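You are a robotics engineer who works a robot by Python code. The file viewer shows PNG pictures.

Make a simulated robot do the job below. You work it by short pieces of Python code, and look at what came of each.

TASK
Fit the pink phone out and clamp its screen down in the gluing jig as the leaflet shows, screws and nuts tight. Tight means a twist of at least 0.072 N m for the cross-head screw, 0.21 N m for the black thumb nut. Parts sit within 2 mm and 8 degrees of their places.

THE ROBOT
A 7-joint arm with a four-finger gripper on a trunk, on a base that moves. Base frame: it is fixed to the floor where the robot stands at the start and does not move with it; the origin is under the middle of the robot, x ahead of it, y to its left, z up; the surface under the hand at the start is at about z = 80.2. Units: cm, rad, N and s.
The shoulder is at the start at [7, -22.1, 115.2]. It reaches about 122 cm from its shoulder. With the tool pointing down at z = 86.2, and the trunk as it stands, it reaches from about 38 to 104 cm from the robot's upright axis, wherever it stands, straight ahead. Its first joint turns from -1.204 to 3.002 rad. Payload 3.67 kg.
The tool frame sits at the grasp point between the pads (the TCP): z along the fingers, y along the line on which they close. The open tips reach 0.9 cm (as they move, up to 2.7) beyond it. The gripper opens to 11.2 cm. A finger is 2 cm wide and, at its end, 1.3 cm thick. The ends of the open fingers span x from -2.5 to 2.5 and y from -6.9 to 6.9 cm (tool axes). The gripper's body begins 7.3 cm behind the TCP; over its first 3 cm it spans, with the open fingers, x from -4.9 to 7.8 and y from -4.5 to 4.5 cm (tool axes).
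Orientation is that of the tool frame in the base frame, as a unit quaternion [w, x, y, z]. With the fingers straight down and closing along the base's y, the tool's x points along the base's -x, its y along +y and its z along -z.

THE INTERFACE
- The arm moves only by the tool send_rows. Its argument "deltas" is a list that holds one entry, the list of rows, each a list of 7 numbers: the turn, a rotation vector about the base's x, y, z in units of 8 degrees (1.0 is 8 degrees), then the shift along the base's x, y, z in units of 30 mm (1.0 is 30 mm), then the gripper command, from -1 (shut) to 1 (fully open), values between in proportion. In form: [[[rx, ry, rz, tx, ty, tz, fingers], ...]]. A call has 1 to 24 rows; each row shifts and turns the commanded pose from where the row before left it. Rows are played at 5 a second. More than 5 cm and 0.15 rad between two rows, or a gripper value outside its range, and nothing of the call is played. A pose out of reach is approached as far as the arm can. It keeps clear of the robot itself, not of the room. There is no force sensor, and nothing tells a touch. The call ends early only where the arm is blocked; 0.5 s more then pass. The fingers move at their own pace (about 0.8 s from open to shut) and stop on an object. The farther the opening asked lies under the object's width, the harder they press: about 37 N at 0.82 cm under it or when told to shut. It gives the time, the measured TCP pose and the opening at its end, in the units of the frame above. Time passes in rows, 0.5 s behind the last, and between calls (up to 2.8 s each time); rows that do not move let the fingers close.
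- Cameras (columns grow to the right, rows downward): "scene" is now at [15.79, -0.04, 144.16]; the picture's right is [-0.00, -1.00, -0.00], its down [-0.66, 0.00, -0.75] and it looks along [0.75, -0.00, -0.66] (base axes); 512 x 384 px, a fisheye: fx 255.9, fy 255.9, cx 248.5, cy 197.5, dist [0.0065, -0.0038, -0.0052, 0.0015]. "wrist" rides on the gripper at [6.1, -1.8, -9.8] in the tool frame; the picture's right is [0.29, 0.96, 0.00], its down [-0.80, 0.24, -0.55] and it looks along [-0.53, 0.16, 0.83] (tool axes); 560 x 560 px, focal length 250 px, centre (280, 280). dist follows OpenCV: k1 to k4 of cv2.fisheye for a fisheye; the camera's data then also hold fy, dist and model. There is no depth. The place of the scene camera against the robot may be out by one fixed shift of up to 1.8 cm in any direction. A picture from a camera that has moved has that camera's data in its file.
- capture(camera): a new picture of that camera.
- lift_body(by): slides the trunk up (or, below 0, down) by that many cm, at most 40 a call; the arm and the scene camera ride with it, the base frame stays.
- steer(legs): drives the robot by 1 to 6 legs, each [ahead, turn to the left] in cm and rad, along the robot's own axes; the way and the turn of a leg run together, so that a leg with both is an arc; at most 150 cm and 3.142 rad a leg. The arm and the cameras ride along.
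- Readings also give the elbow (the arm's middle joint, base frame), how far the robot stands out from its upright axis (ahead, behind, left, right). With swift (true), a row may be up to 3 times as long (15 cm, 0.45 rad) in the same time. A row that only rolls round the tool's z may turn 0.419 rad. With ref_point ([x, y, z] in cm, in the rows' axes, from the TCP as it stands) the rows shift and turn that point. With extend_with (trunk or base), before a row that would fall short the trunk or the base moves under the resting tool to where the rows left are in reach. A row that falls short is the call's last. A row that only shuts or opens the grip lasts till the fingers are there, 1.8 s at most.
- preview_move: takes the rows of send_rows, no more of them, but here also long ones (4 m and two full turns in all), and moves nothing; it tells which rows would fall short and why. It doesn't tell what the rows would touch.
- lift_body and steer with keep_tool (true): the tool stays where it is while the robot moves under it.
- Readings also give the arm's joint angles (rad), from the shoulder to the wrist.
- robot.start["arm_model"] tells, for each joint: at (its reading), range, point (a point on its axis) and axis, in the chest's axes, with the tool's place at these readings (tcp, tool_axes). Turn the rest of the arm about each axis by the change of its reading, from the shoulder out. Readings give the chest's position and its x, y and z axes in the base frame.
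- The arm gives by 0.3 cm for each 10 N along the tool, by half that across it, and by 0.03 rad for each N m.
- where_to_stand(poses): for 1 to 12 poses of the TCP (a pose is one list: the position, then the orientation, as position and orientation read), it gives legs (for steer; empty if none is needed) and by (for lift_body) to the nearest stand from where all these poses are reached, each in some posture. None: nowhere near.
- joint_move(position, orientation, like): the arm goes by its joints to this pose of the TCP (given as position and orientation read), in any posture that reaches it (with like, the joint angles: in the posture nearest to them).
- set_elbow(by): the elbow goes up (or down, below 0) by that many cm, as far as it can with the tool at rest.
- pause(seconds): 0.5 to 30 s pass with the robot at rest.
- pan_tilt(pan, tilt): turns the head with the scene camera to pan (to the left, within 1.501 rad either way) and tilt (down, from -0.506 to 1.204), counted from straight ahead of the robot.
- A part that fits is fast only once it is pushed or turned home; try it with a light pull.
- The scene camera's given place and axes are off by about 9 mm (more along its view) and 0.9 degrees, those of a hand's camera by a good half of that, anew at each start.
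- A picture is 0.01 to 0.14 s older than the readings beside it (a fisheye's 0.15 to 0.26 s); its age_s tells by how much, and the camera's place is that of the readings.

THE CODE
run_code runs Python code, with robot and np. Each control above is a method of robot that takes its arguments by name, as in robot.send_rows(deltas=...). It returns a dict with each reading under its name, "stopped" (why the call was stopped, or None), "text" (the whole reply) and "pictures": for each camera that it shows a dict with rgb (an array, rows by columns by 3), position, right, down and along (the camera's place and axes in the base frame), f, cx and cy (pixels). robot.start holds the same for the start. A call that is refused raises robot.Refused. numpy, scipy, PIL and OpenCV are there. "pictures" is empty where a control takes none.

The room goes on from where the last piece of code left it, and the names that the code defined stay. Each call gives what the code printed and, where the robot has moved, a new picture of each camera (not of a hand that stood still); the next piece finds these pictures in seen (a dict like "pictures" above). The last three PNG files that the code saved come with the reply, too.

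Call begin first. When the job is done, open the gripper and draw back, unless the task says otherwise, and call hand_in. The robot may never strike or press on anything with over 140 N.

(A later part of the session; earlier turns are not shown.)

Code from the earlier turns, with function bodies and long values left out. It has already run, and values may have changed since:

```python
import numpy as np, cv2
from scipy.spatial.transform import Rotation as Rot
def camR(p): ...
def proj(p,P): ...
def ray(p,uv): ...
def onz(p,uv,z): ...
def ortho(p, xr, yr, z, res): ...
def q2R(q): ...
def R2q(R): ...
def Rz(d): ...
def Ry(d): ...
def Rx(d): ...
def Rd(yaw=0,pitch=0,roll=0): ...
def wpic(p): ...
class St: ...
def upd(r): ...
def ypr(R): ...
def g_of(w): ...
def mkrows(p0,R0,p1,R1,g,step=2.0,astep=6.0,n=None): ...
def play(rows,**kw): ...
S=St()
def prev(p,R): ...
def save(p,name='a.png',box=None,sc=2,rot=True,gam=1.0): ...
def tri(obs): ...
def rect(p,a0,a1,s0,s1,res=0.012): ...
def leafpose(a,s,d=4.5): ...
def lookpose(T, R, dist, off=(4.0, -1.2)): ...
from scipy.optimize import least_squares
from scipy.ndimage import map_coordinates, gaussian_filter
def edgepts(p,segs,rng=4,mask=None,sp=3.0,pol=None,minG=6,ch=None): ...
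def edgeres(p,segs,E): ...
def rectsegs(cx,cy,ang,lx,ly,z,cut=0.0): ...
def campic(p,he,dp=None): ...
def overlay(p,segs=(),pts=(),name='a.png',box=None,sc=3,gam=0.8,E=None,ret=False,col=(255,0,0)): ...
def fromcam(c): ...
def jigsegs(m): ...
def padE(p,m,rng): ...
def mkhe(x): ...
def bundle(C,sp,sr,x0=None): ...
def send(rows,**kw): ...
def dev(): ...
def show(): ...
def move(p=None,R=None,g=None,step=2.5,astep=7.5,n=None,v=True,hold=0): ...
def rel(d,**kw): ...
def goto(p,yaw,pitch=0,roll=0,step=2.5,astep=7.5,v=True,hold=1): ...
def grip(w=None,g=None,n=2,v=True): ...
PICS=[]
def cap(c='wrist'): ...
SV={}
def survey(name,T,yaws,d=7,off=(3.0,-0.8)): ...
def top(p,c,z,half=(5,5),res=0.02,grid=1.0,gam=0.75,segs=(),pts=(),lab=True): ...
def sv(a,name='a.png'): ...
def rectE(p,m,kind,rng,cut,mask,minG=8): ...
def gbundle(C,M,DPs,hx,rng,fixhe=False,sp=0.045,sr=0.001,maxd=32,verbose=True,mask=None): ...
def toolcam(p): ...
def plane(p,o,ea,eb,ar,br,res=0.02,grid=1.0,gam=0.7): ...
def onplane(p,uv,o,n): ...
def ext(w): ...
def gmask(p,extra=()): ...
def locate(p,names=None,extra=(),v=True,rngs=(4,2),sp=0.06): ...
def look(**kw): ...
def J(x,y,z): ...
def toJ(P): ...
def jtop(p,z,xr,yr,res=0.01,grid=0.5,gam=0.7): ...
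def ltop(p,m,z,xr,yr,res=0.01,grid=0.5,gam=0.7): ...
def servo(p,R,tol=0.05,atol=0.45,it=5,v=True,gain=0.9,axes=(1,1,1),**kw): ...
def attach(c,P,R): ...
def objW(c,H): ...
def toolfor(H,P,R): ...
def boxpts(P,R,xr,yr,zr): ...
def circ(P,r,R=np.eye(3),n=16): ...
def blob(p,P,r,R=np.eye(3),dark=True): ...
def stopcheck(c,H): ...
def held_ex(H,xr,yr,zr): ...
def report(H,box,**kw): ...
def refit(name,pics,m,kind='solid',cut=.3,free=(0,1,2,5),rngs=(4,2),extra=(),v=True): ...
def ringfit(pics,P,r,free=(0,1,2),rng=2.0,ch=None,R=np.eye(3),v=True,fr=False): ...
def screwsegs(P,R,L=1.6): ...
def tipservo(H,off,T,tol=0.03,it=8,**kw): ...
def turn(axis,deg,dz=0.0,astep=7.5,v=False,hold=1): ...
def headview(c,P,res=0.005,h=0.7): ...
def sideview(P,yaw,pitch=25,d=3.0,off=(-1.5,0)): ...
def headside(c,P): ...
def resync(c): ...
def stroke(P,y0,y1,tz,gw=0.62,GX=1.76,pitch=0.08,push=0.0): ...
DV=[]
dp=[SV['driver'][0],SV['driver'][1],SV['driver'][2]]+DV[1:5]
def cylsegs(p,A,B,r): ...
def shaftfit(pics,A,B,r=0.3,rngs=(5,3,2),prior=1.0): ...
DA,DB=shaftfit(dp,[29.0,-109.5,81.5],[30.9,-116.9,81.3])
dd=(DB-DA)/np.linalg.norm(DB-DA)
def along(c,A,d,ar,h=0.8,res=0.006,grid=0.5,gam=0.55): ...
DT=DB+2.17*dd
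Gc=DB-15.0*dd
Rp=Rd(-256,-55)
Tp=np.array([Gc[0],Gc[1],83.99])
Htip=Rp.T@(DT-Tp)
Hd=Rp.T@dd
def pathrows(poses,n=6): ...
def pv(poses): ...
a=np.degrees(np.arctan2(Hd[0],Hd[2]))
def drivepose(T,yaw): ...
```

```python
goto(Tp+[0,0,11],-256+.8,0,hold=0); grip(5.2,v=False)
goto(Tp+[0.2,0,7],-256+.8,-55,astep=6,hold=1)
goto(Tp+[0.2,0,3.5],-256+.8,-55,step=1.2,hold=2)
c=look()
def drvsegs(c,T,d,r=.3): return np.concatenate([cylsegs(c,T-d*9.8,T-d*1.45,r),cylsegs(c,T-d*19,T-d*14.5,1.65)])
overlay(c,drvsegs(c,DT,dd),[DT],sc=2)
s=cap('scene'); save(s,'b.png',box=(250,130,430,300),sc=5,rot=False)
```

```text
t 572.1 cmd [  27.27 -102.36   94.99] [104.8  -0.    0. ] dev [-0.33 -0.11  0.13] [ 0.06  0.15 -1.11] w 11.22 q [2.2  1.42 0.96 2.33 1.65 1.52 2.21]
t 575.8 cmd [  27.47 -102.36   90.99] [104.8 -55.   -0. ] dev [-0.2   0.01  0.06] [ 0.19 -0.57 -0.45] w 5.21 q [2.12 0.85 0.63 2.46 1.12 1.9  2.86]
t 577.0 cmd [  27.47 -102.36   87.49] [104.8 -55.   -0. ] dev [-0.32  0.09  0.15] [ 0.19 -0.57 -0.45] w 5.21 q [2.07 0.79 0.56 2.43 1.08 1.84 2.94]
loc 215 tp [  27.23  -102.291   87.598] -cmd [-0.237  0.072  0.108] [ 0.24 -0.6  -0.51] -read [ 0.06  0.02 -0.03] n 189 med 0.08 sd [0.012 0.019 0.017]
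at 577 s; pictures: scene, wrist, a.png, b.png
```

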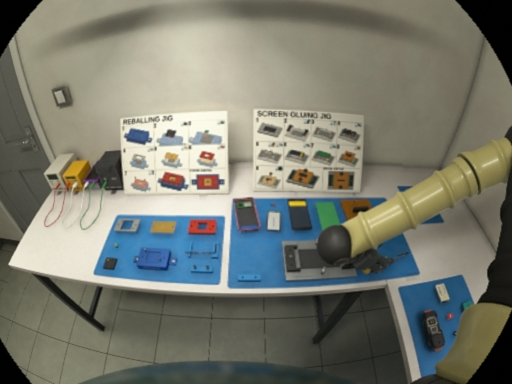

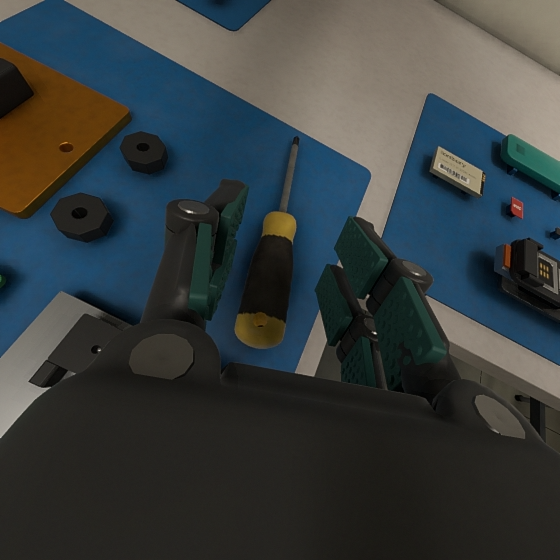

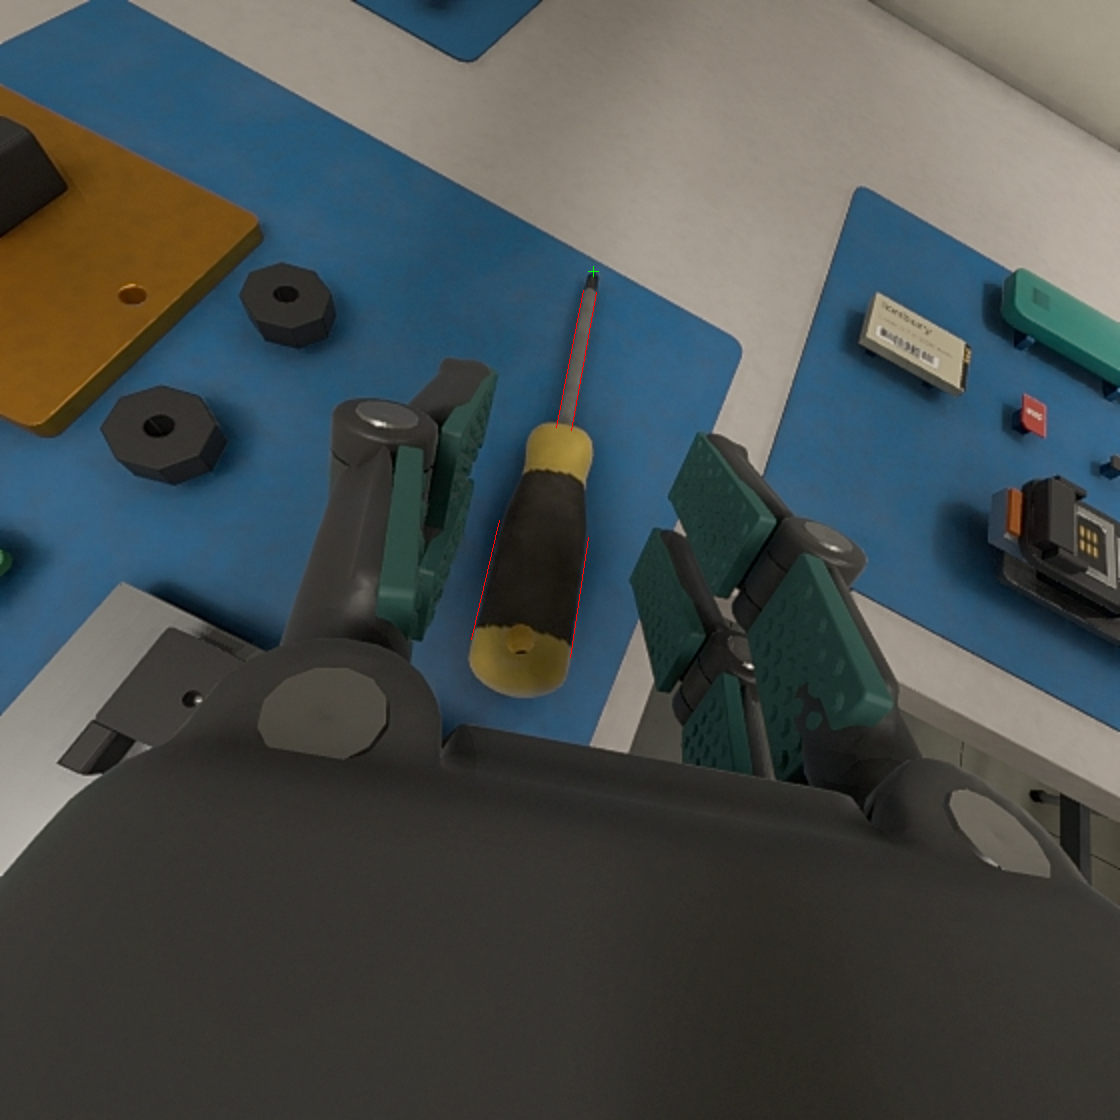

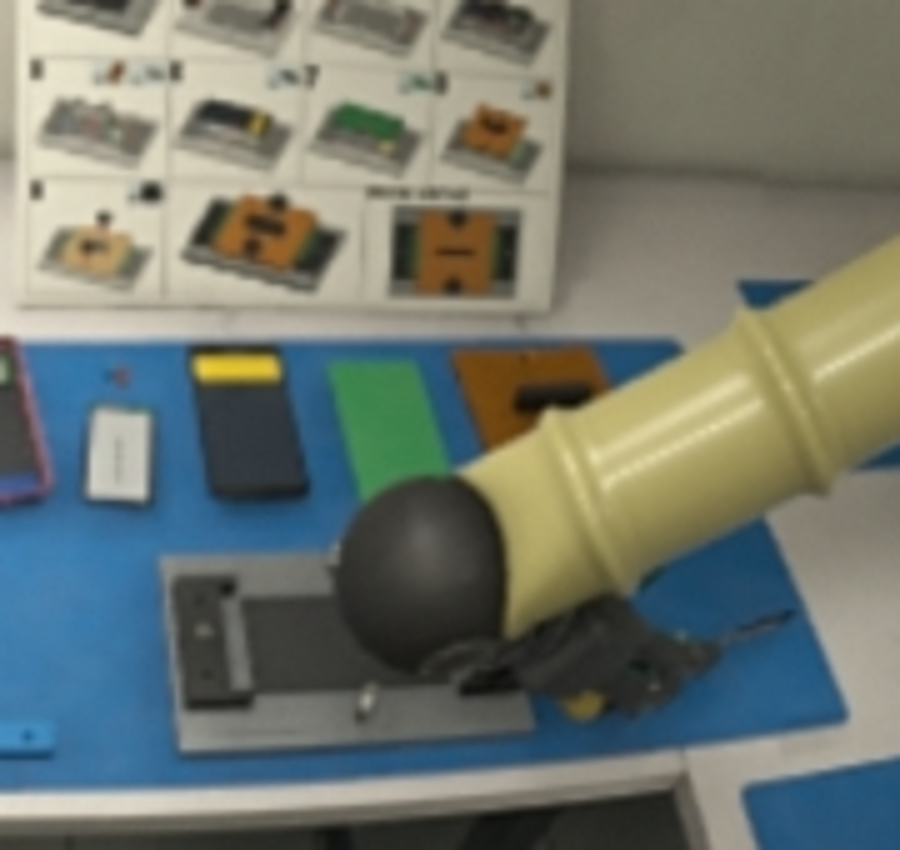

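```python
off=c['tp']-S.cp
move(Tp+[0,0,1.3]-off,step=0.7,hold=1); c=look()
off=c['tp']-S.cp
move(Tp-off,step=0.4,hold=1); c=look()
print(Tp,ypr(c['tR']))
overlay(c,drvsegs(c,DT,dd),[DT],box=(140,60,460,380),sc=3)
```

```text
t 578.2 cmd [  27.5  -102.44   85.18] [104.8 -55.   -0. ] dev [-0.12 -0.06  0.08] [ 0.23 -0.55 -0.44] w 5.21 q [2.02 0.78 0.55 2.41 1.05 1.82 2.96]
loc 217 tp [  27.365 -102.435   85.19 ] -cmd [-0.139  0.     0.009] [ 0.24 -0.55 -0.5 ] -read [ 0.01  0.01 -0.04] n 167 med 0.11 sd [0.012 0.02  0.016]
t 579.2 cmd [  27.41 -102.36   83.98] [104.8 -55.   -0. ] dev [-0.16 -0.01  0.02] [ 0.21 -0.62 -0.55] w 5.21 q [2.   0.77 0.55 2.4  1.04 1.82 2.98]
loc 218 tp [  27.195 -102.34    84.012] -cmd [-0.211  0.023  0.031] [ 0.24 -0.52 -0.56] -read [ 0.04 -0.01 -0.  ] n 138 med 0.09 sd [0.013 0.021 0.016]
[  27.26703582 -102.3634317    83.99      ] [103.43868458 -54.89073217  -0.98292283]
at 579 s; pictures: scene, wrist, a.png
```

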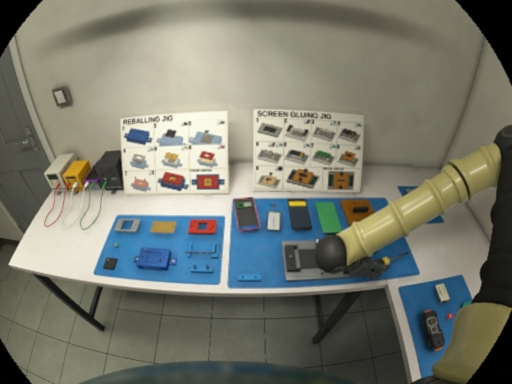

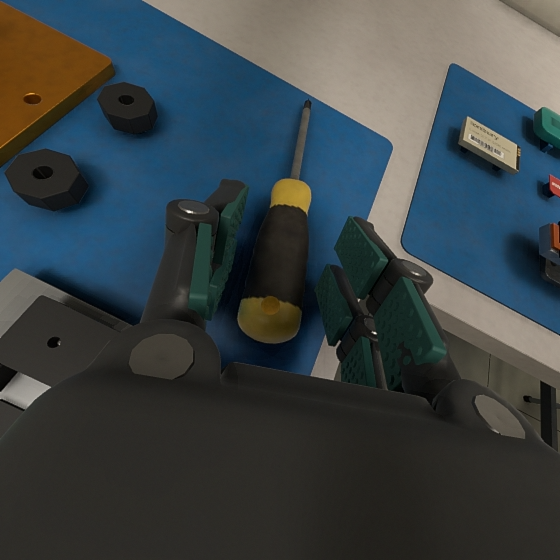

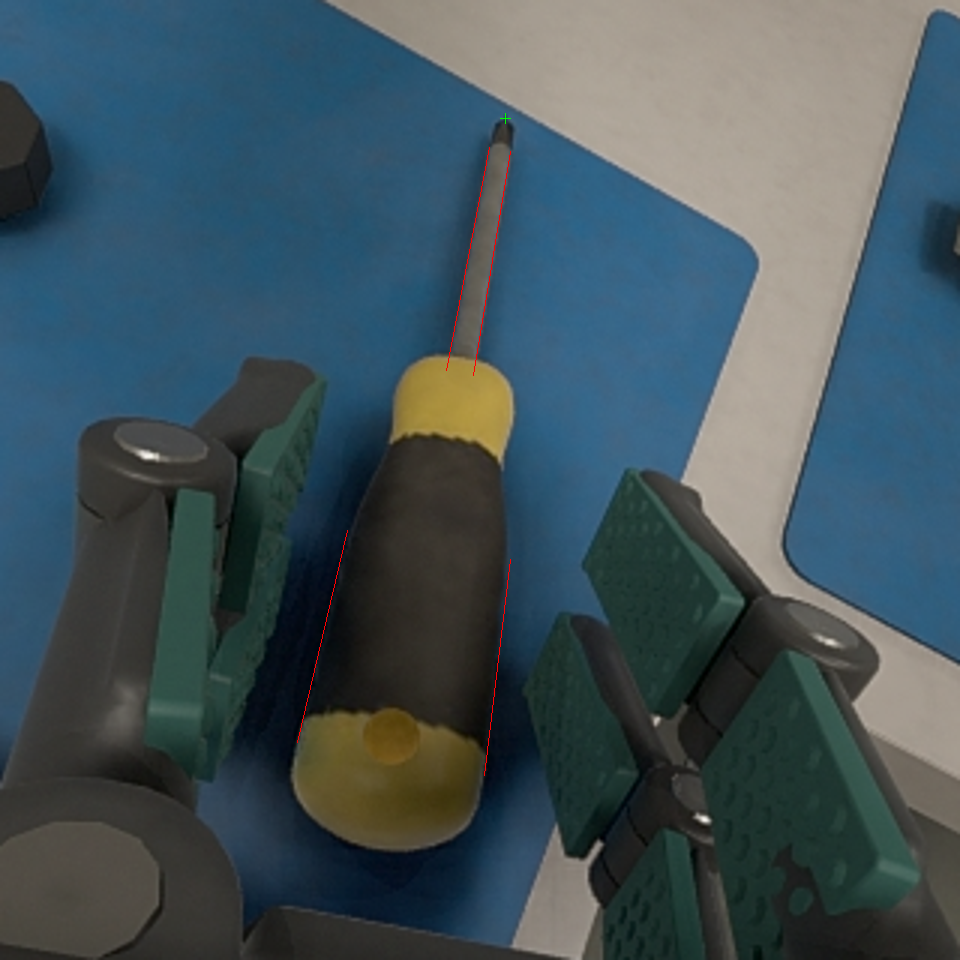

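```python
cpre=c
grip(3.6,n=2,v=False); grip(2.3,n=3); c=look(); cgr=c
PICK=(c['tp'].copy(),c['tR'].copy(),S.cp.copy(),S.cR.copy())
Htip=c['tR'].T@(DT-c['tp']); Hd=c['tR'].T@dd; print(Htip,Hd)
a1=overlay(c,drvsegs(c,DT,dd),[DT],box=(200,80,400,360),sc=3.5,ret=True)
rel([0,0,2.0],step=0.5,hold=1); c=look()
T=c['tp']+c['tR']@Htip; d=c['tR']@Hd
a2=overlay(c,drvsegs(c,T,d),[T],box=(200,80,400,360),sc=3.5,ret=True)
sv(np.hstack([a1,a2]))
```

```text
t 581.0 cmd [  27.41 -102.36   83.98] [104.8 -55.   -0. ] dev [-0.11 -0.03  0.02] [ 0.35 -0.56 -0.55] w 3.36 q [2.   0.77 0.55 2.4  1.04 1.82 2.98]
loc 219 tp [  27.229 -102.365   84.02 ] -cmd [-0.177 -0.001  0.039] [ 0.33 -0.49 -0.56] -read [ 0.04 -0.01  0.  ] n 138 med 0.08 sd [0.012 0.021 0.016]
[ 7.24063731  0.05214178 15.87713548] [0.52690349 0.00391976 0.84991608]
t 582.5 cmd [  27.41 -102.36   85.98] [104.8 -55.   -0. ] dev [-0.28  0.14  0.15] [ 0.05 -0.52 -0.5 ] w 3.36 q [2.04 0.78 0.56 2.42 1.06 1.83 2.96]
loc 220 tp [  27.11  -102.332   86.161] -cmd [-0.296  0.032  0.179] [ 0.07 -0.53 -0.48] -read [ 0.02 -0.06  0.02] n 165 med 0.17 sd [0.03  0.021 0.018]
at 582 s; pictures: scene, wrist, a.png
```

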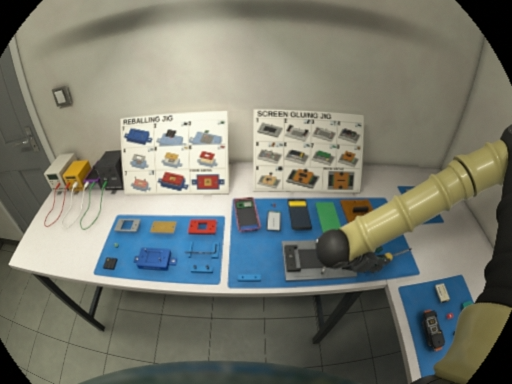

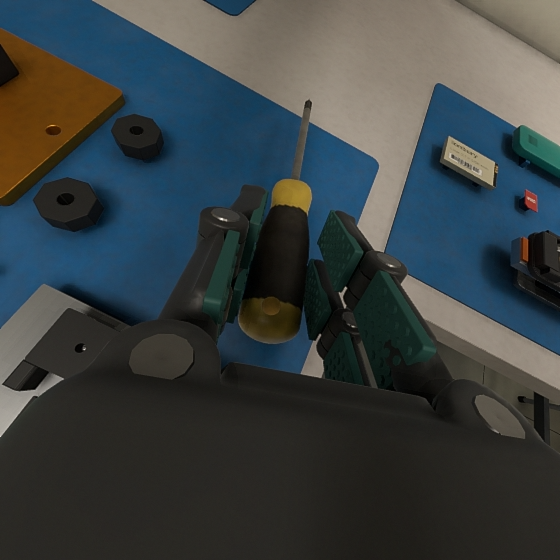

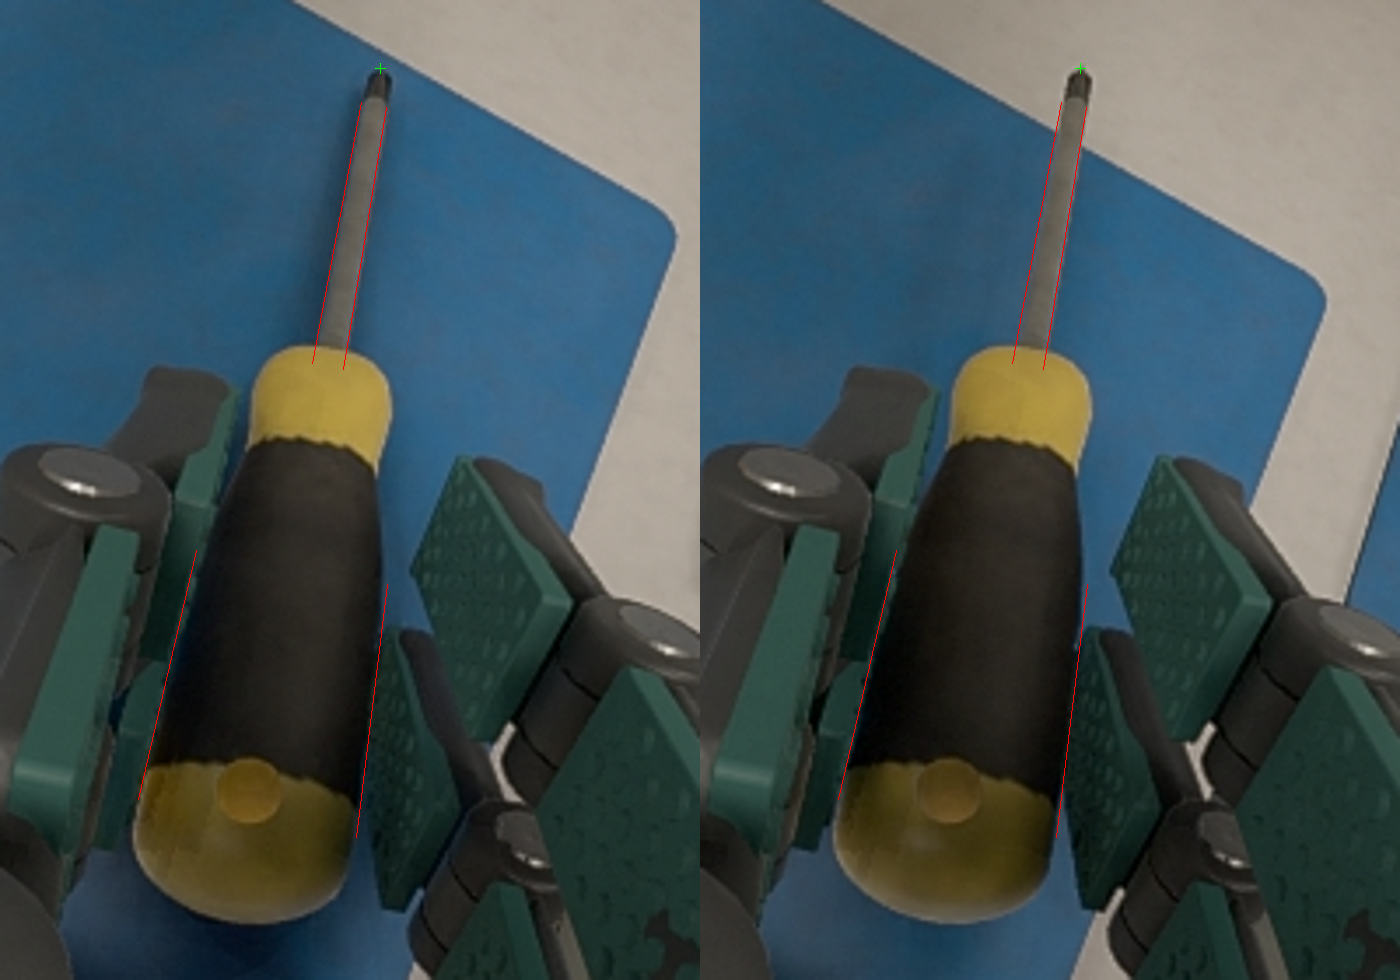

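```python
lat=np.cross([0,0,1.],dd); lat/=np.linalg.norm(lat); upv=np.cross(dd,lat)
Hw=cgr['tR'].T@(np.cos(np.radians(9))*upv+np.sin(np.radians(9))*lat)
a=np.degrees(np.arctan2(Hd[0],Hd[2]))
def drivepose(T,yaw):
    R=Rd(yaw,a); return np.asarray(T)-R@Htip,R
def wingaz(R): w=R@Hw; return np.degrees(np.arctan2(w[1],w[0]))
print(a,[(y,round(wingaz(Rd(y,a))%90,1)) for y in (-90,-180)])
rel([0,0,8],step=2,v=False)
goto([30,-100,107],-235,-20,astep=6,hold=0)
tp,R=drivepose(J(0,-8.68,88),-180); goto([tp[0],tp[1],107],-180,a,astep=6,hold=0)
tp,R=drivepose(J(0,-8.68,87),-100); goto(tp+[0,0,2],-100,a,astep=6,hold=0)
tp,R=drivepose(J(0,-8.68,85),-100); goto(tp,-100,a,step=1.2,hold=2)
def drvex():
    T=S.p+S.R@Htip; d=S.R@Hd
    return [[T-d*s+r*np.array(u) for s,r in ((0,.5),(9.5,.5)) for u in ((1,1,0),(1,-1,0),(-1,1,0),(-1,-1,0))],[T-d*s+1.5*np.array(u) for s in (9.5,20) for u in ((1,1,0),(1,-1,0),(-1,1,0),(-1,-1,0))]]
c=look(extra=drvex())
T=c['tp']+c['tR']@Htip; d=c['tR']@Hd; print(toJ(T),d)
overlay(c,np.concatenate([drvsegs(c,T,d),circ(J(0,-8.68,83.05),.39)]),[T],box=(240,40,380,180),sc=7,gam=.6)
```

```text
31.796746664970172 [(-90, np.float64(9.5)), (-180, np.float64(9.5))]
t 586.3 cmd [  30. -100.  107.] [125. -20.  -0.] dev [-0.42  0.06  0.18] [-0.05  0.18 -0.83] w 3.36 q [2.64 1.14 0.7  2.38 1.62 1.56 2.03]
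t 590.4 cmd [ 33.85 -95.29 107.  ] [180.   31.8   0. ] dev [-0.24 -0.16  0.14] [-0.67  0.07 -0.87] w 3.36 q [2.31 0.93 0.84 1.92 2.32 1.74 0.8 ]
t 593.6 cmd [ 31.97 -93.16 106.31] [-100.    31.8   -0. ] dev [-0.13 -0.17 -0.06] [ 0.04 -0.58 -0.86] w 3.36 q [ 2.42  0.77  0.8   2.22  1.85  1.7  -0.23]
t 594.9 cmd [ 31.97 -93.16 102.31] [-100.    31.8   -0. ] dev [-0.18 -0.11 -0.18] [ 0.12 -0.57 -0.91] w 3.36 q [ 2.36  0.76  0.77  2.23  1.8   1.65 -0.2 ]
loc 221 tp [ 31.817 -93.314 102.162] -cmd [-0.158 -0.157 -0.148] [ 0.04 -0.58 -0.99] -read [ 0.08 -0.06  0.02] n 168 med 0.13 sd [0.011 0.012 0.016]
[-1.94999537e-02 -8.82103730e+00  8.48482630e+01] [ 1.39481214e-02 -1.57327305e-04 -9.99902708e-01]
at 595 s; pictures: scene, wrist, a.png
```

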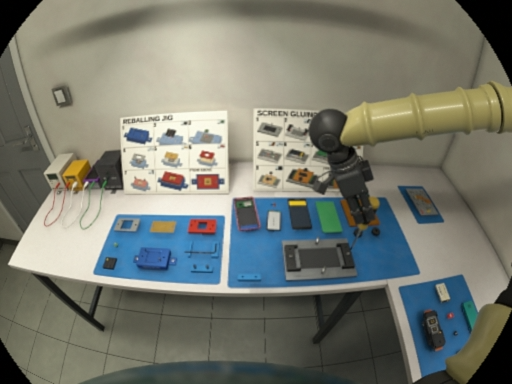

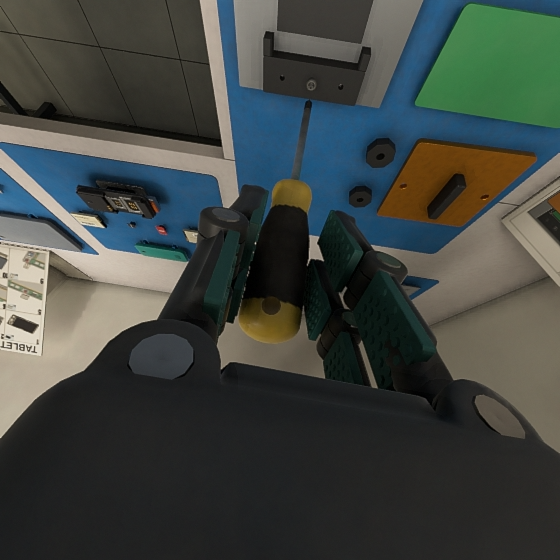

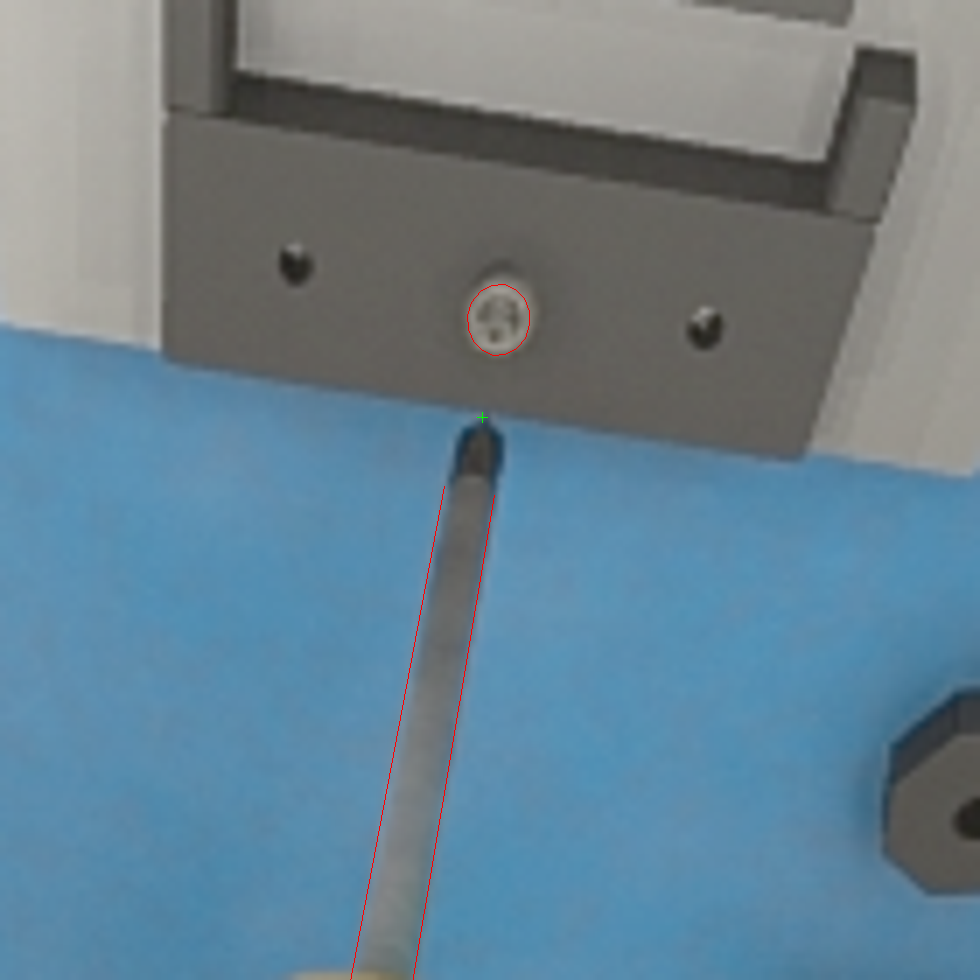

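```python
Htip=Htip+np.array([-0.03,0.03,-0.03])
def dlook():
    c=look(v=False,extra=drvex()); c['T']=c['tp']+c['tR']@Htip; c['Tc']=c['cp']+c['cR']@Htip; return c
def dshow(c,P,sc=9): return overlay(c,circ(P,.39),[c['T']],box=(285,78,331,130),sc=sc,gam=.55,ret=True)
def dservo(T,tol=0.05,it=6):
    for i in range(it+1):
        c=dlook(); e=np.asarray(T)-c['T']; print(' tip err',e.round(2),'true-cmd',(c['T']-c['Tc']).round(2))
        if (np.abs(e[:2]).max()<tol and abs(e[2])<0.12) or i==it: return c
        p1=S.cp+0.85*e
        if np.linalg.norm(e)<0.15: send(mkrows(S.cp,S.cR,p1+[0,0,0.17],S.cR,S.g,n=1))
        move(p1,v=False,step=0.8,hold=1)
PB=J(0,-8.68,83.05)
c=dservo(PB+[0,0,0.5],tol=0.1)
c=dservo(PB+[0,0,0.2])
ims=[dshow(c,PB)]; z0=(c['T']-c['Tc'])[2]
for k in range(4):
    rel([0,0,-0.17],n=2,hold=1,v=False); c=dlook(); ims.append(dshow(c,PB)); print(toJ(c['T']).round(2),(c['T']-c['Tc']).round(2))
    if (c['T']-c['Tc'])[2]-z0>0.15: break
sv(np.hstack(ims[-4:]))
sv(top(PICS[165],PB,82.85,(.7,.7),0.004,0,gam=.7),'b.png')
```

```text
tip err [-0.01  0.16 -1.34] true-cmd [-0.02 -0.14 -0.15]
 tip err [ 0.02 -0.07 -0.3 ] true-cmd [-0.05 -0.05 -0.05]
 tip err [ 0.01  0.02 -0.11] true-cmd [-0.05 -0.08  0.02]
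 tip err [ 0.01  0.02 -0.41] true-cmd [-0.05 -0.08  0.02]
 tip err [-0.01 -0.04 -0.05] true-cmd [-0.04 -0.03  0.  ]
[-5.000e-02 -8.640e+00  8.314e+01] [-0.1  -0.04  0.02]
[-2.000e-02 -8.610e+00  8.295e+01] [-0.07 -0.01 -0.  ]
[-1.000e-02 -8.630e+00  8.284e+01] [-0.06 -0.03  0.05]
[-1.000e-02 -8.650e+00  8.282e+01] [-0.06 -0.04  0.2 ]
at 600 s; pictures: scene, wrist, a.png, b.png
```

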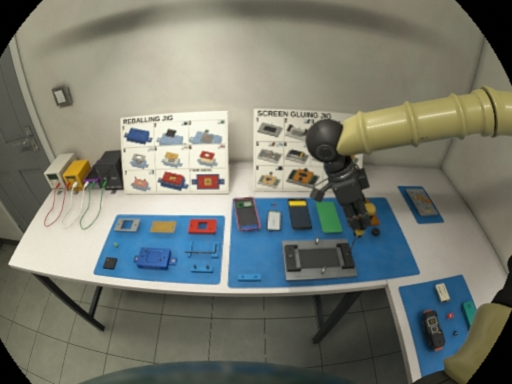

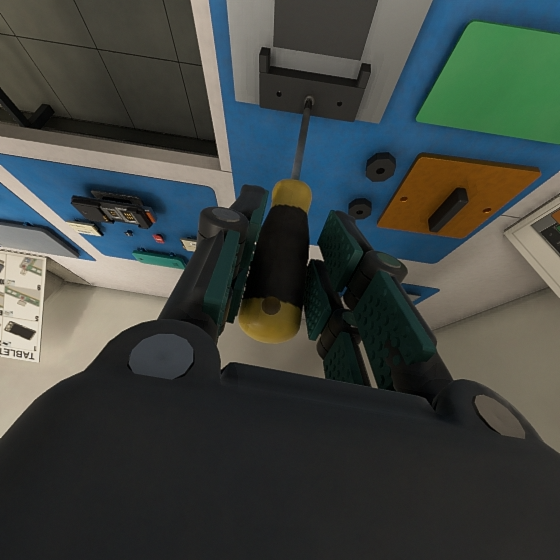

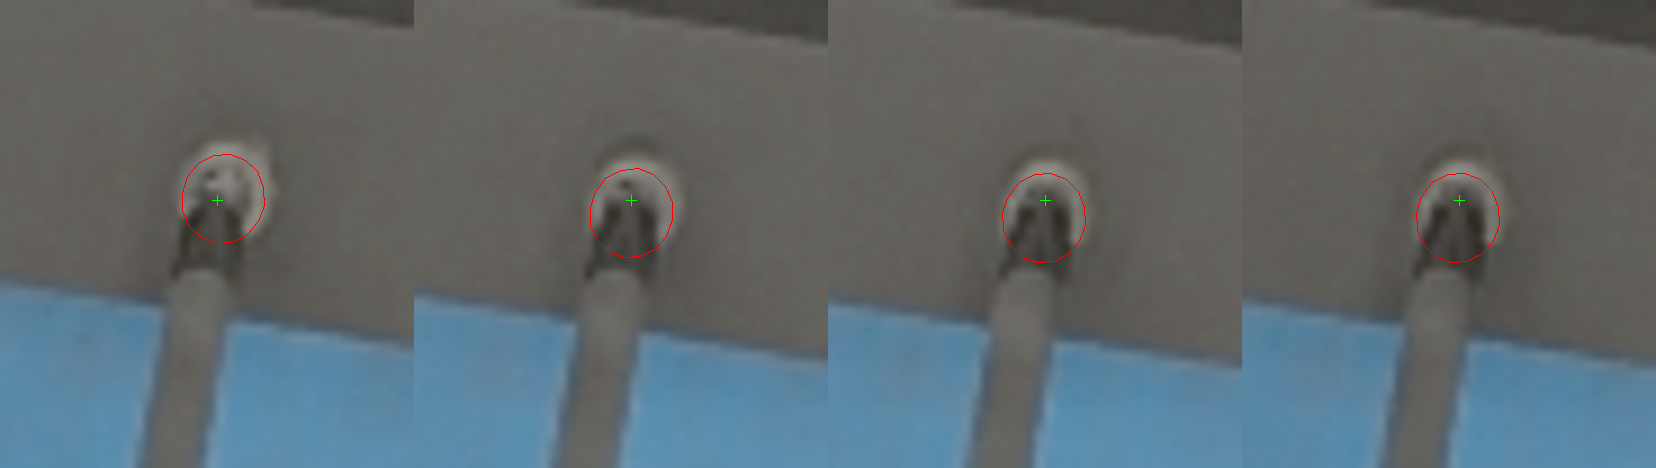

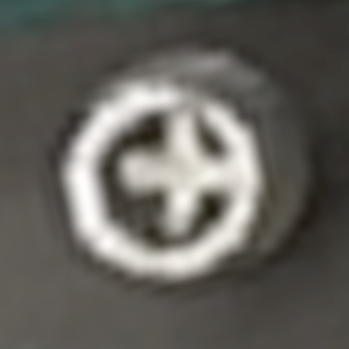

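```python
offs=np.array([p['tp']-p['cp'] for p in PICS[-8:-2]]); print(offs.round(2)); off=offs[1:].mean(0)
AX=PB-off
def holepos(c):
    a=c['rgb'][294:320,258:286].astype(float); g=a[...,0]-a[...,1]*1.12
    g=gaussian_filter(g,1.5); w=np.clip(g-np.percentile(g,80),0,None); Y,X=np.mgrid[294:320,258:286]
    return np.array([(w*X).sum(),(w*Y).sum()])/w.sum()
REF=c['rgb'].copy()
def slip(c):
    f=lambda r: cv2.GaussianBlur(r[285:330,250:296].astype(np.float32).mean(-1),(0,0),0.7)
    A,B=f(REF),f(c['rgb']); t=A[10:-10,10:-10]; m=cv2.matchTemplate(B,t,cv2.TM_CCOEFF_NORMED); y,x=np.unravel_index(m.argmax(),m.shape)
    if 0<x<m.shape[1]-1 and 0<y<m.shape[0]-1:
        x=x+.5*(m[y,x-1]-m[y,x+1])/(m[y,x-1]-2*m[y,x]+m[y,x+1]); 
    return round(x-10,2),y-10,round(float(m.max()),2)
def dstat(c): print('yaw',round(S.yaw,1),'tip',toJ(c['T']).round(2),'dz',(c['tp']-c['cp'])[2].round(2),'lag',Rot.from_matrix(c['tR']@c['cR'].T).as_rotvec(degrees=True).round(2),'slip',slip(c),'w',S.w)
rel([0,0,-0.1],n=1,v=False); c=dlook(); dstat(c); ims=[]
for k in range(4):
    turn(AX,-12,astep=4); c=dlook(); dstat(c); ims.append(dshow(c,PB))
    if abs(slip(c)[0])>1.5 or c['T'][2]>82.95: break
sv(np.hstack(ims))
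```

```text
[[-0.14 -0.08 -0.05]
 [-0.15 -0.14  0.02]
 [-0.15 -0.14  0.02]
 [-0.13 -0.07  0.01]
 [-0.21 -0.06  0.02]
 [-0.16 -0.03  0.  ]]
yaw -100 tip [-1.000e-02 -8.640e+00  8.282e+01] dz 0.29 lag [-0.23 -0.48 -0.99] slip (np.float64(0.01), np.int64(0), 1.0) w 3.36
yaw -112 tip [-2.000e-02 -8.640e+00  8.282e+01] dz 0.29 lag [-0.52 -0.32 -0.51] slip (np.float64(0.03), np.int64(0), 0.99) w 3.36
yaw -124 tip [-4.000e-02 -8.670e+00  8.283e+01] dz 0.3 lag [-0.51 -0.32 -0.82] slip (np.float64(-0.14), np.int64(0), 0.99) w 3.36
yaw -136 tip [-8.00e-02 -8.69e+00  8.28e+01] dz 0.27 lag [-0.76 -0.33 -1.  ] slip (np.float64(-0.25), np.int64(0), 0.97) w 3.36
yaw -148 tip [-8.000e-02 -8.670e+00  8.281e+01] dz 0.27 lag [-0.93 -0.09 -0.83] slip (np.float64(-0.32), np.int64(0), 0.98) w 3.36
at 605 s; pictures: scene, wrist, a.png
```

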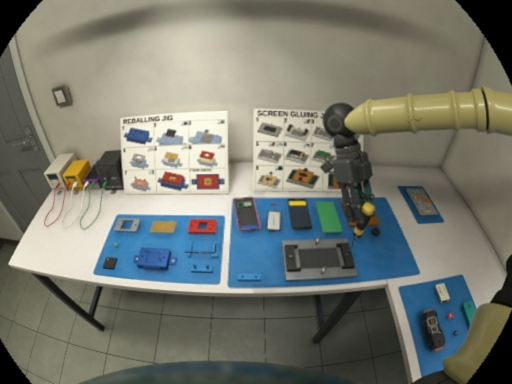

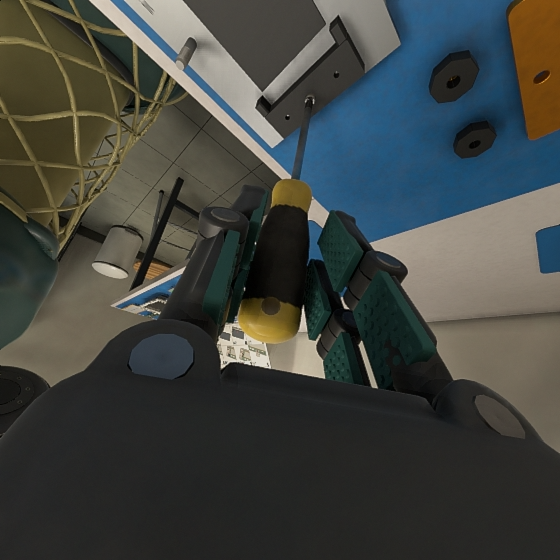

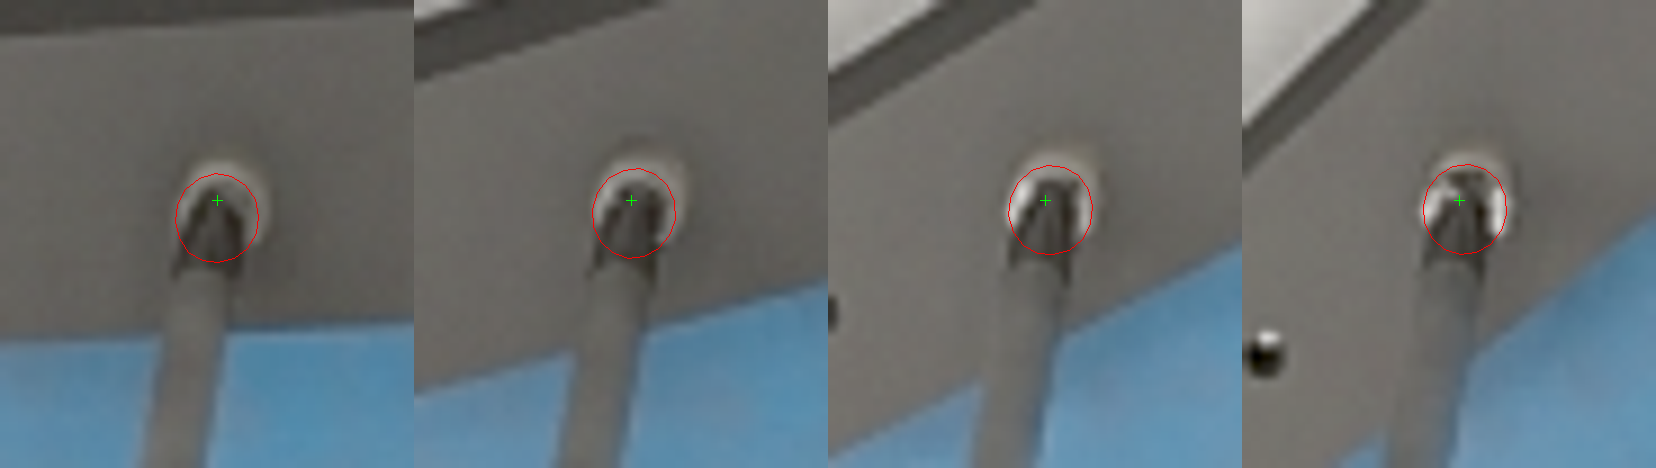

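```python
def collar(c):
    a=c['rgb'][172:190,288:298].astype(float); g=(a[...,0]-a[...,2]).mean(1); hi=np.median(g[-5:]); lo=np.median(g[:4])
    return round(float(190-np.clip((g-lo)/(hi-lo),0,1).sum()),2)
print(collar(cgr),collar(PICS[-5]))
ims=[]
for k in range(7):
    turn(AX,-13,astep=4); c=dlook(); dstat(c); print('   collar',collar(c)); ims.append(dshow(c,PB,5))
    if abs(slip(c)[0])>1.5 or c['T'][2]>82.93: break
sv(np.hstack(ims))
```

```text
179.5 179.53
yaw -161 tip [-8.000e-02 -8.650e+00  8.282e+01] dz 0.29 lag [-0.9  -0.2  -0.81] slip (np.float64(0.03), np.int64(0), 0.98) w 3.36
   collar 179.52
yaw -174 tip [-0.11 -8.63 82.83] dz 0.31 lag [-0.57  0.08 -0.76] slip (np.float64(-0.22), np.int64(0), 0.98) w 3.36
   collar 179.13
yaw -187 tip [-0.1  -8.59 82.85] dz 0.32 lag [-0.77  0.27 -0.46] slip (np.float64(-0.21), np.int64(0), 0.96) w 3.36
   collar 179.38
yaw -200 tip [-0.14 -8.54 82.77] dz 0.25 lag [-0.51  0.24 -0.88] slip (np.float64(0.11), np.int64(0), 0.92) w 3.36
   collar 179.79
yaw -213 tip [-0.09 -8.52 82.8 ] dz 0.27 lag [-0.19  0.31 -0.69] slip (np.float64(-0.38), np.int64(-1), 0.88) w 3.36
   collar 179.52
yaw -226 tip [-7.000e-02 -8.480e+00  8.282e+01] dz 0.29 lag [-0.08  0.33 -0.79] slip (np.float64(-0.17), np.int64(-3), 0.8) w 3.36
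   collar 178.7
yaw -239 tip [-3.00e-02 -8.46e+00  8.28e+01] dz 0.28 lag [ 0.03  0.27 -0.54] slip (np.float64(0.77), np.int64(-7), 0.78) w 3.36
   collar 179.25
at 614 s; pictures: scene, wrist, a.png
```

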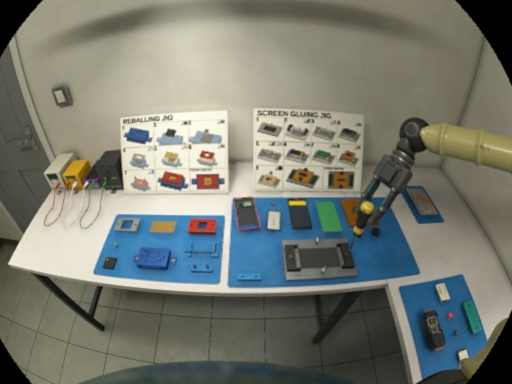

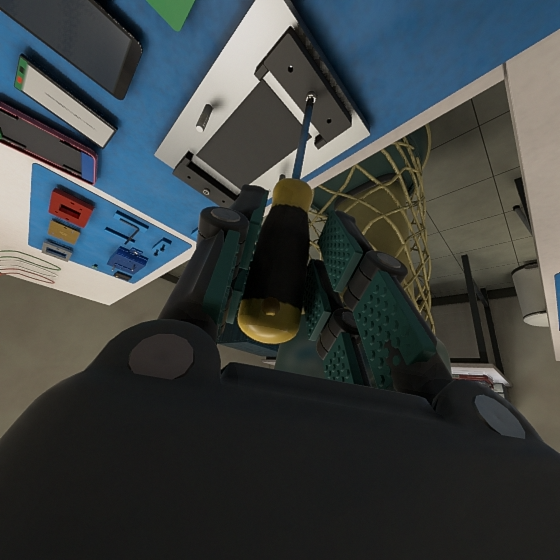

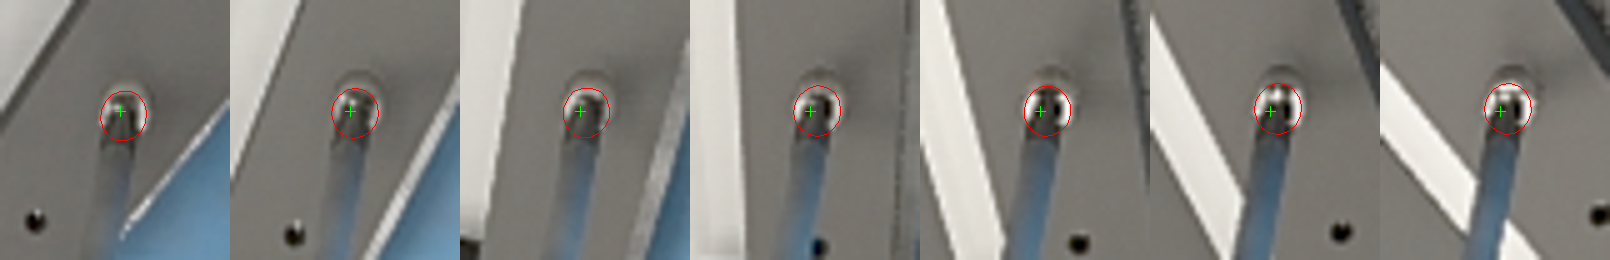

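```python
rel([0,0,1.6],step=0.5,hold=1,v=False); c=dlook(); dstat(c)
a1=overlay(c,np.concatenate([drvsegs(c,c['T'],c['tR']@Hd)]),[c['T']],box=(280,70,340,130),sc=8,gam=.6,ret=True)
a2=top(c,PB,82.95,(.72,.72),0.003,0,gam=.7)
turn(AX,-100-S.yaw+49,astep=7); c=dlook(); dstat(c)
a3=overlay(c,np.concatenate([drvsegs(c,c['T'],c['tR']@Hd)]),[c['T']],box=(280,70,340,130),sc=8,gam=.6,ret=True)
a4=top(c,PB,82.95,(.72,.72),0.003,0,gam=.7)
sv(np.vstack([np.hstack([a1,a2[:480,:480]]),np.hstack([a3,a4[:480,:480]])])); show()
```

```text
yaw -239 tip [-7.000e-02 -8.580e+00  8.407e+01] dz -0.04 lag [-0.36  0.32 -0.51] slip (np.float64(0.66), np.int64(-7), 0.79) w 3.36
yaw -51 tip [-2.000e-02 -8.530e+00  8.413e+01] dz 0.02 lag [ 0.34 -0.37 -0.81] slip (np.float64(-0.16), np.int64(1), 0.94) w 3.36
t 621.2 cmd [ 30.27 -93.67 101.38] [-51.   31.8  -0. ] dev [-0.25 -0.04 -0.  ] [ 0.39 -0.35 -0.71] w 3.36 q [ 2.42  0.94  0.76  2.48  1.38  1.52 -0.83]
at 621 s; pictures: scene, wrist, a.png
```

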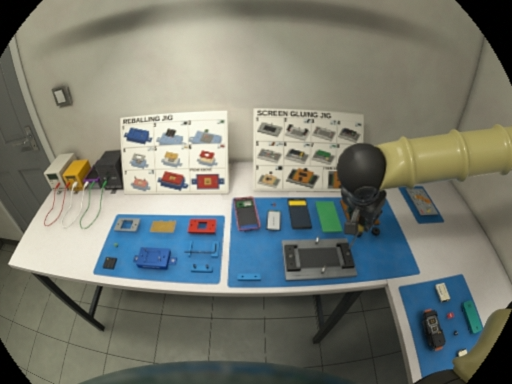

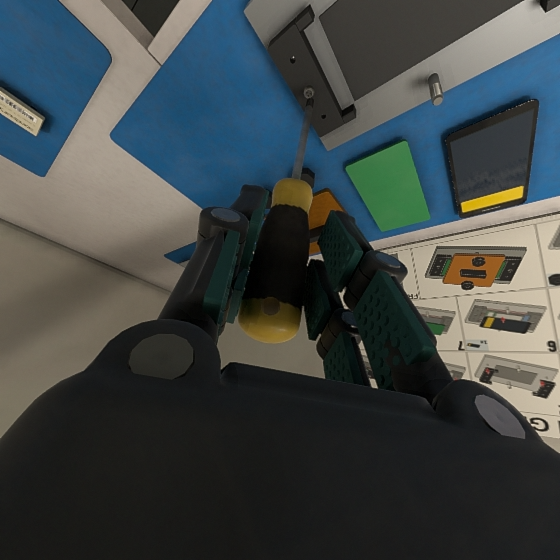

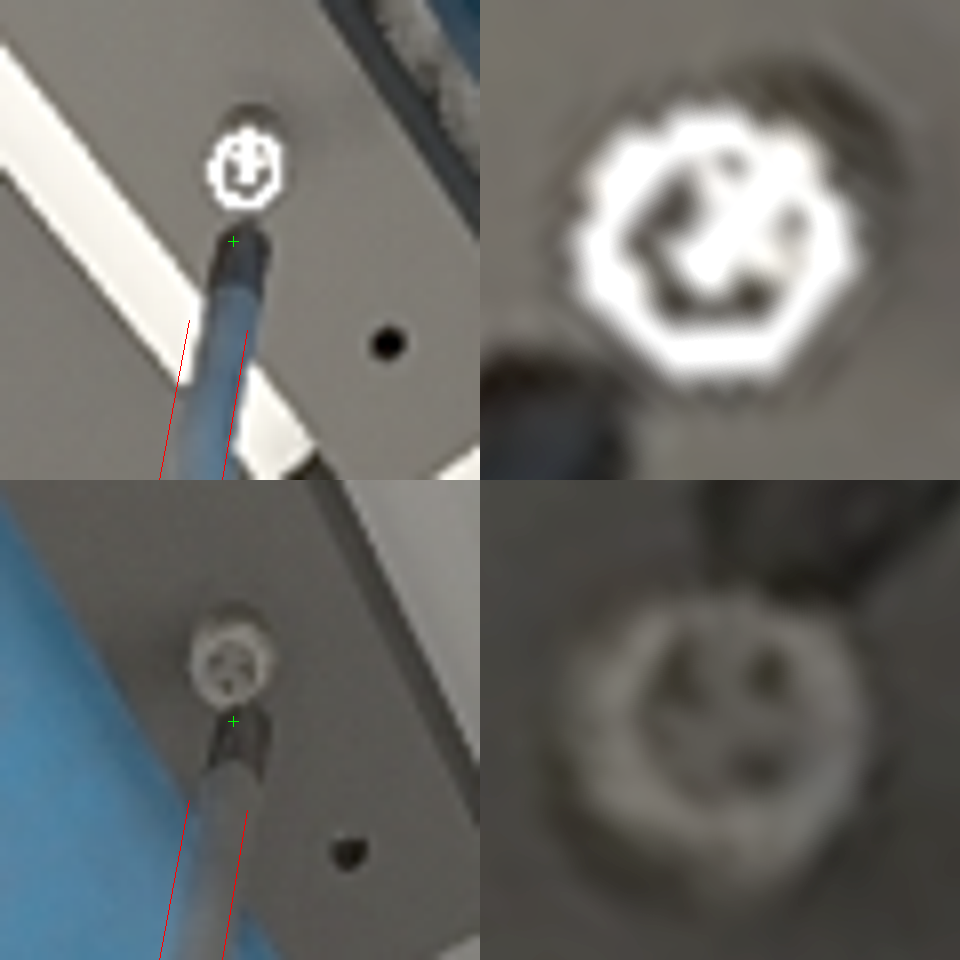

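```python
def settip(uv):
    global Htip,Hd
    tc=toolcam(c); G=Htip-16.9*Hd; T=onplane(tc,uv,Htip,Hd); Hd=(T-G)/np.linalg.norm(T-G); Htip=G+16.9*Hd; print(Htip.round(3),Hd.round(4))
u=proj(toolcam(c),Htip); print(u); settip(u+[1.4,-2.0])
PB=J(0,-8.68,83.02)
def engage(P):
    global AX,REF
    c=dservo(P+[0,0,0.25]); ims=[dshow(c,P,6)]; z0=(c['T']-c['Tc'])[2]; O=[c['tp']-c['cp']]
    for k in range(5):
        rel([0,0,-0.17],n=2,hold=1,v=False); c=dlook(); ims.append(dshow(c,P,6)); print(toJ(c['T']).round(2),(c['T']-c['Tc']).round(2))
        if (c['T']-c['Tc'])[2]-z0>0.2: break
        if k<2: O.append(c['tp']-c['cp'])
    AX=P-np.mean(O,0); REF=c['rgb'].copy(); return ims
ims=engage(PB); sv(np.hstack(ims))
```

```text
[309.20482146 100.30063979]
[ 7.366  0.139 15.749] [0.5361 0.0073 0.8441]
 tip err [ 0.08 -0.33 -0.87] true-cmd [-0.11  0.16  0.02]
 tip err [-0.08 -0.06 -0.11] true-cmd [-0.01  0.17 -0.  ]
 tip err [ 0.08 -0.04 -0.02] true-cmd [-0.11  0.2   0.  ]
 tip err [0.03 0.11 0.02] true-cmd [-0.13  0.09 -0.02]
 tip err [-0.02 -0.03  0.04] true-cmd [-0.1   0.13 -0.06]
[ 3.00e-02 -8.69e+00  8.31e+01] [-0.09  0.09 -0.01]
[-3.00e-02 -8.71e+00  8.29e+01] [-0.15  0.07 -0.05]
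[-4.000e-02 -8.700e+00  8.282e+01] [-0.16  0.08  0.05]
[-5.000e-02 -8.690e+00  8.284e+01] [-0.17  0.1   0.23]
at 628 s; pictures: scene, wrist, a.png
```

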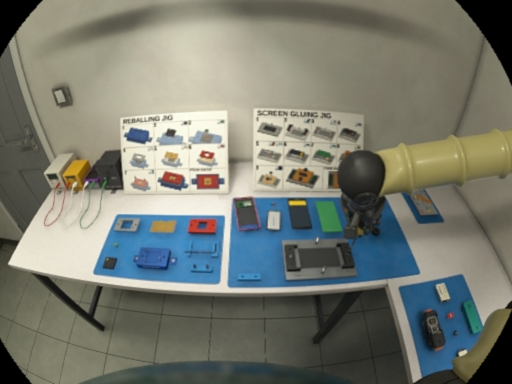

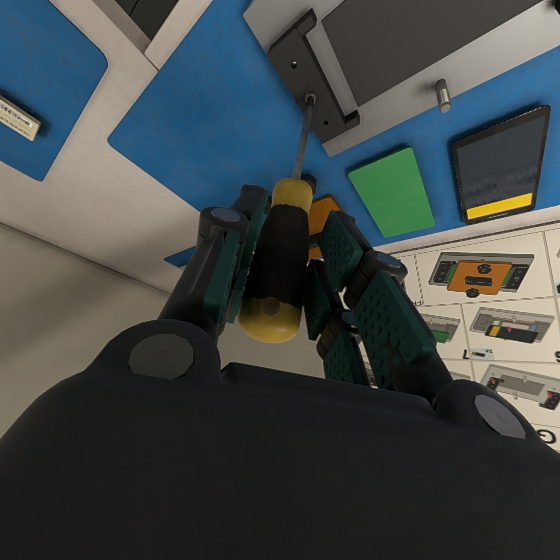

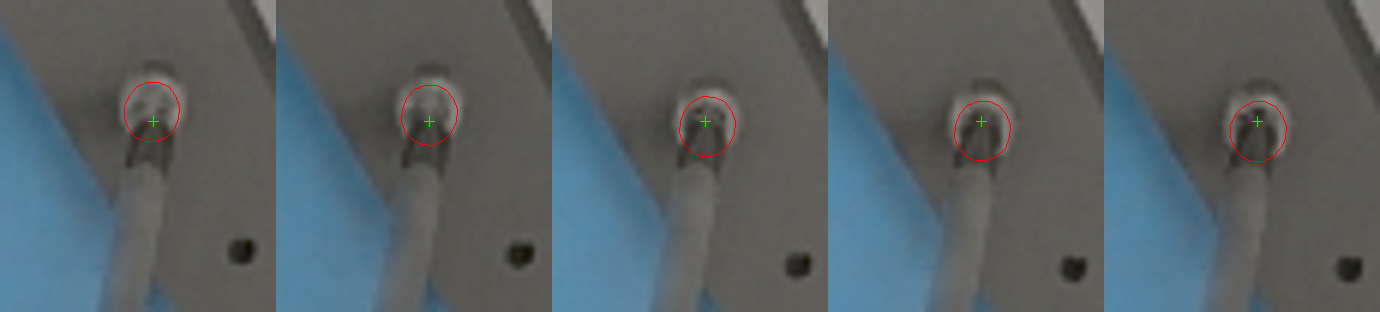

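```python
def butt(c,sc=3): return overlay(c,box=(232,280,309,350),sc=sc*0.99,gam=.5,ret=True)
def drive(P,n,d=13,zmax=82.93):
    A=[];B=[]
    for k in range(n):
        turn(AX,-d,astep=4); c=dlook(); dstat(c); A.append(dshow(c,P,5)); b=butt(c); B.append(cv2.resize(b,(230,209)))
        if c['T'][2]>zmax: break
    sv(np.vstack([np.hstack(A),np.hstack(B)])); return c
c=drive(PB,7)
```

```text
yaw -64 tip [-5.000e-02 -8.660e+00  8.282e+01] dz 0.21 lag [ 0.13 -0.47 -1.03] slip (np.float64(-0.14), np.int64(0), 0.99) w 3.36
yaw -77 tip [-4.00e-02 -8.66e+00  8.28e+01] dz 0.18 lag [-0.03 -0.52 -0.85] slip (np.float64(-0.07), np.int64(0), 0.98) w 3.36
yaw -90 tip [-2.000e-02 -8.630e+00  8.282e+01] dz 0.21 lag [-0.01 -0.55 -0.64] slip (np.float64(0.0), np.int64(0), 0.97) w 3.36
yaw -103 tip [-3.000e-02 -8.640e+00  8.281e+01] dz 0.2 lag [-0.17 -0.59 -0.83] slip (np.float64(0.08), np.int64(0), 0.96) w 3.36
yaw -116 tip [-1.00e-02 -8.63e+00  8.28e+01] dz 0.18 lag [-0.42 -0.33 -0.72] slip (np.float64(0.03), np.int64(0), 0.95) w 3.36
yaw -129 tip [-0.   -8.65 82.79] dz 0.17 lag [-0.52 -0.38 -0.42] slip (np.float64(-0.03), np.int64(0), 0.96) w 3.36
yaw -142 tip [ 2.000e-02 -8.630e+00  8.283e+01] dz 0.21 lag [-0.51 -0.14 -0.74] slip (np.float64(-0.05), np.int64(0), 0.97) w 3.36
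at 636 s; pictures: scene, wrist, a.png
```

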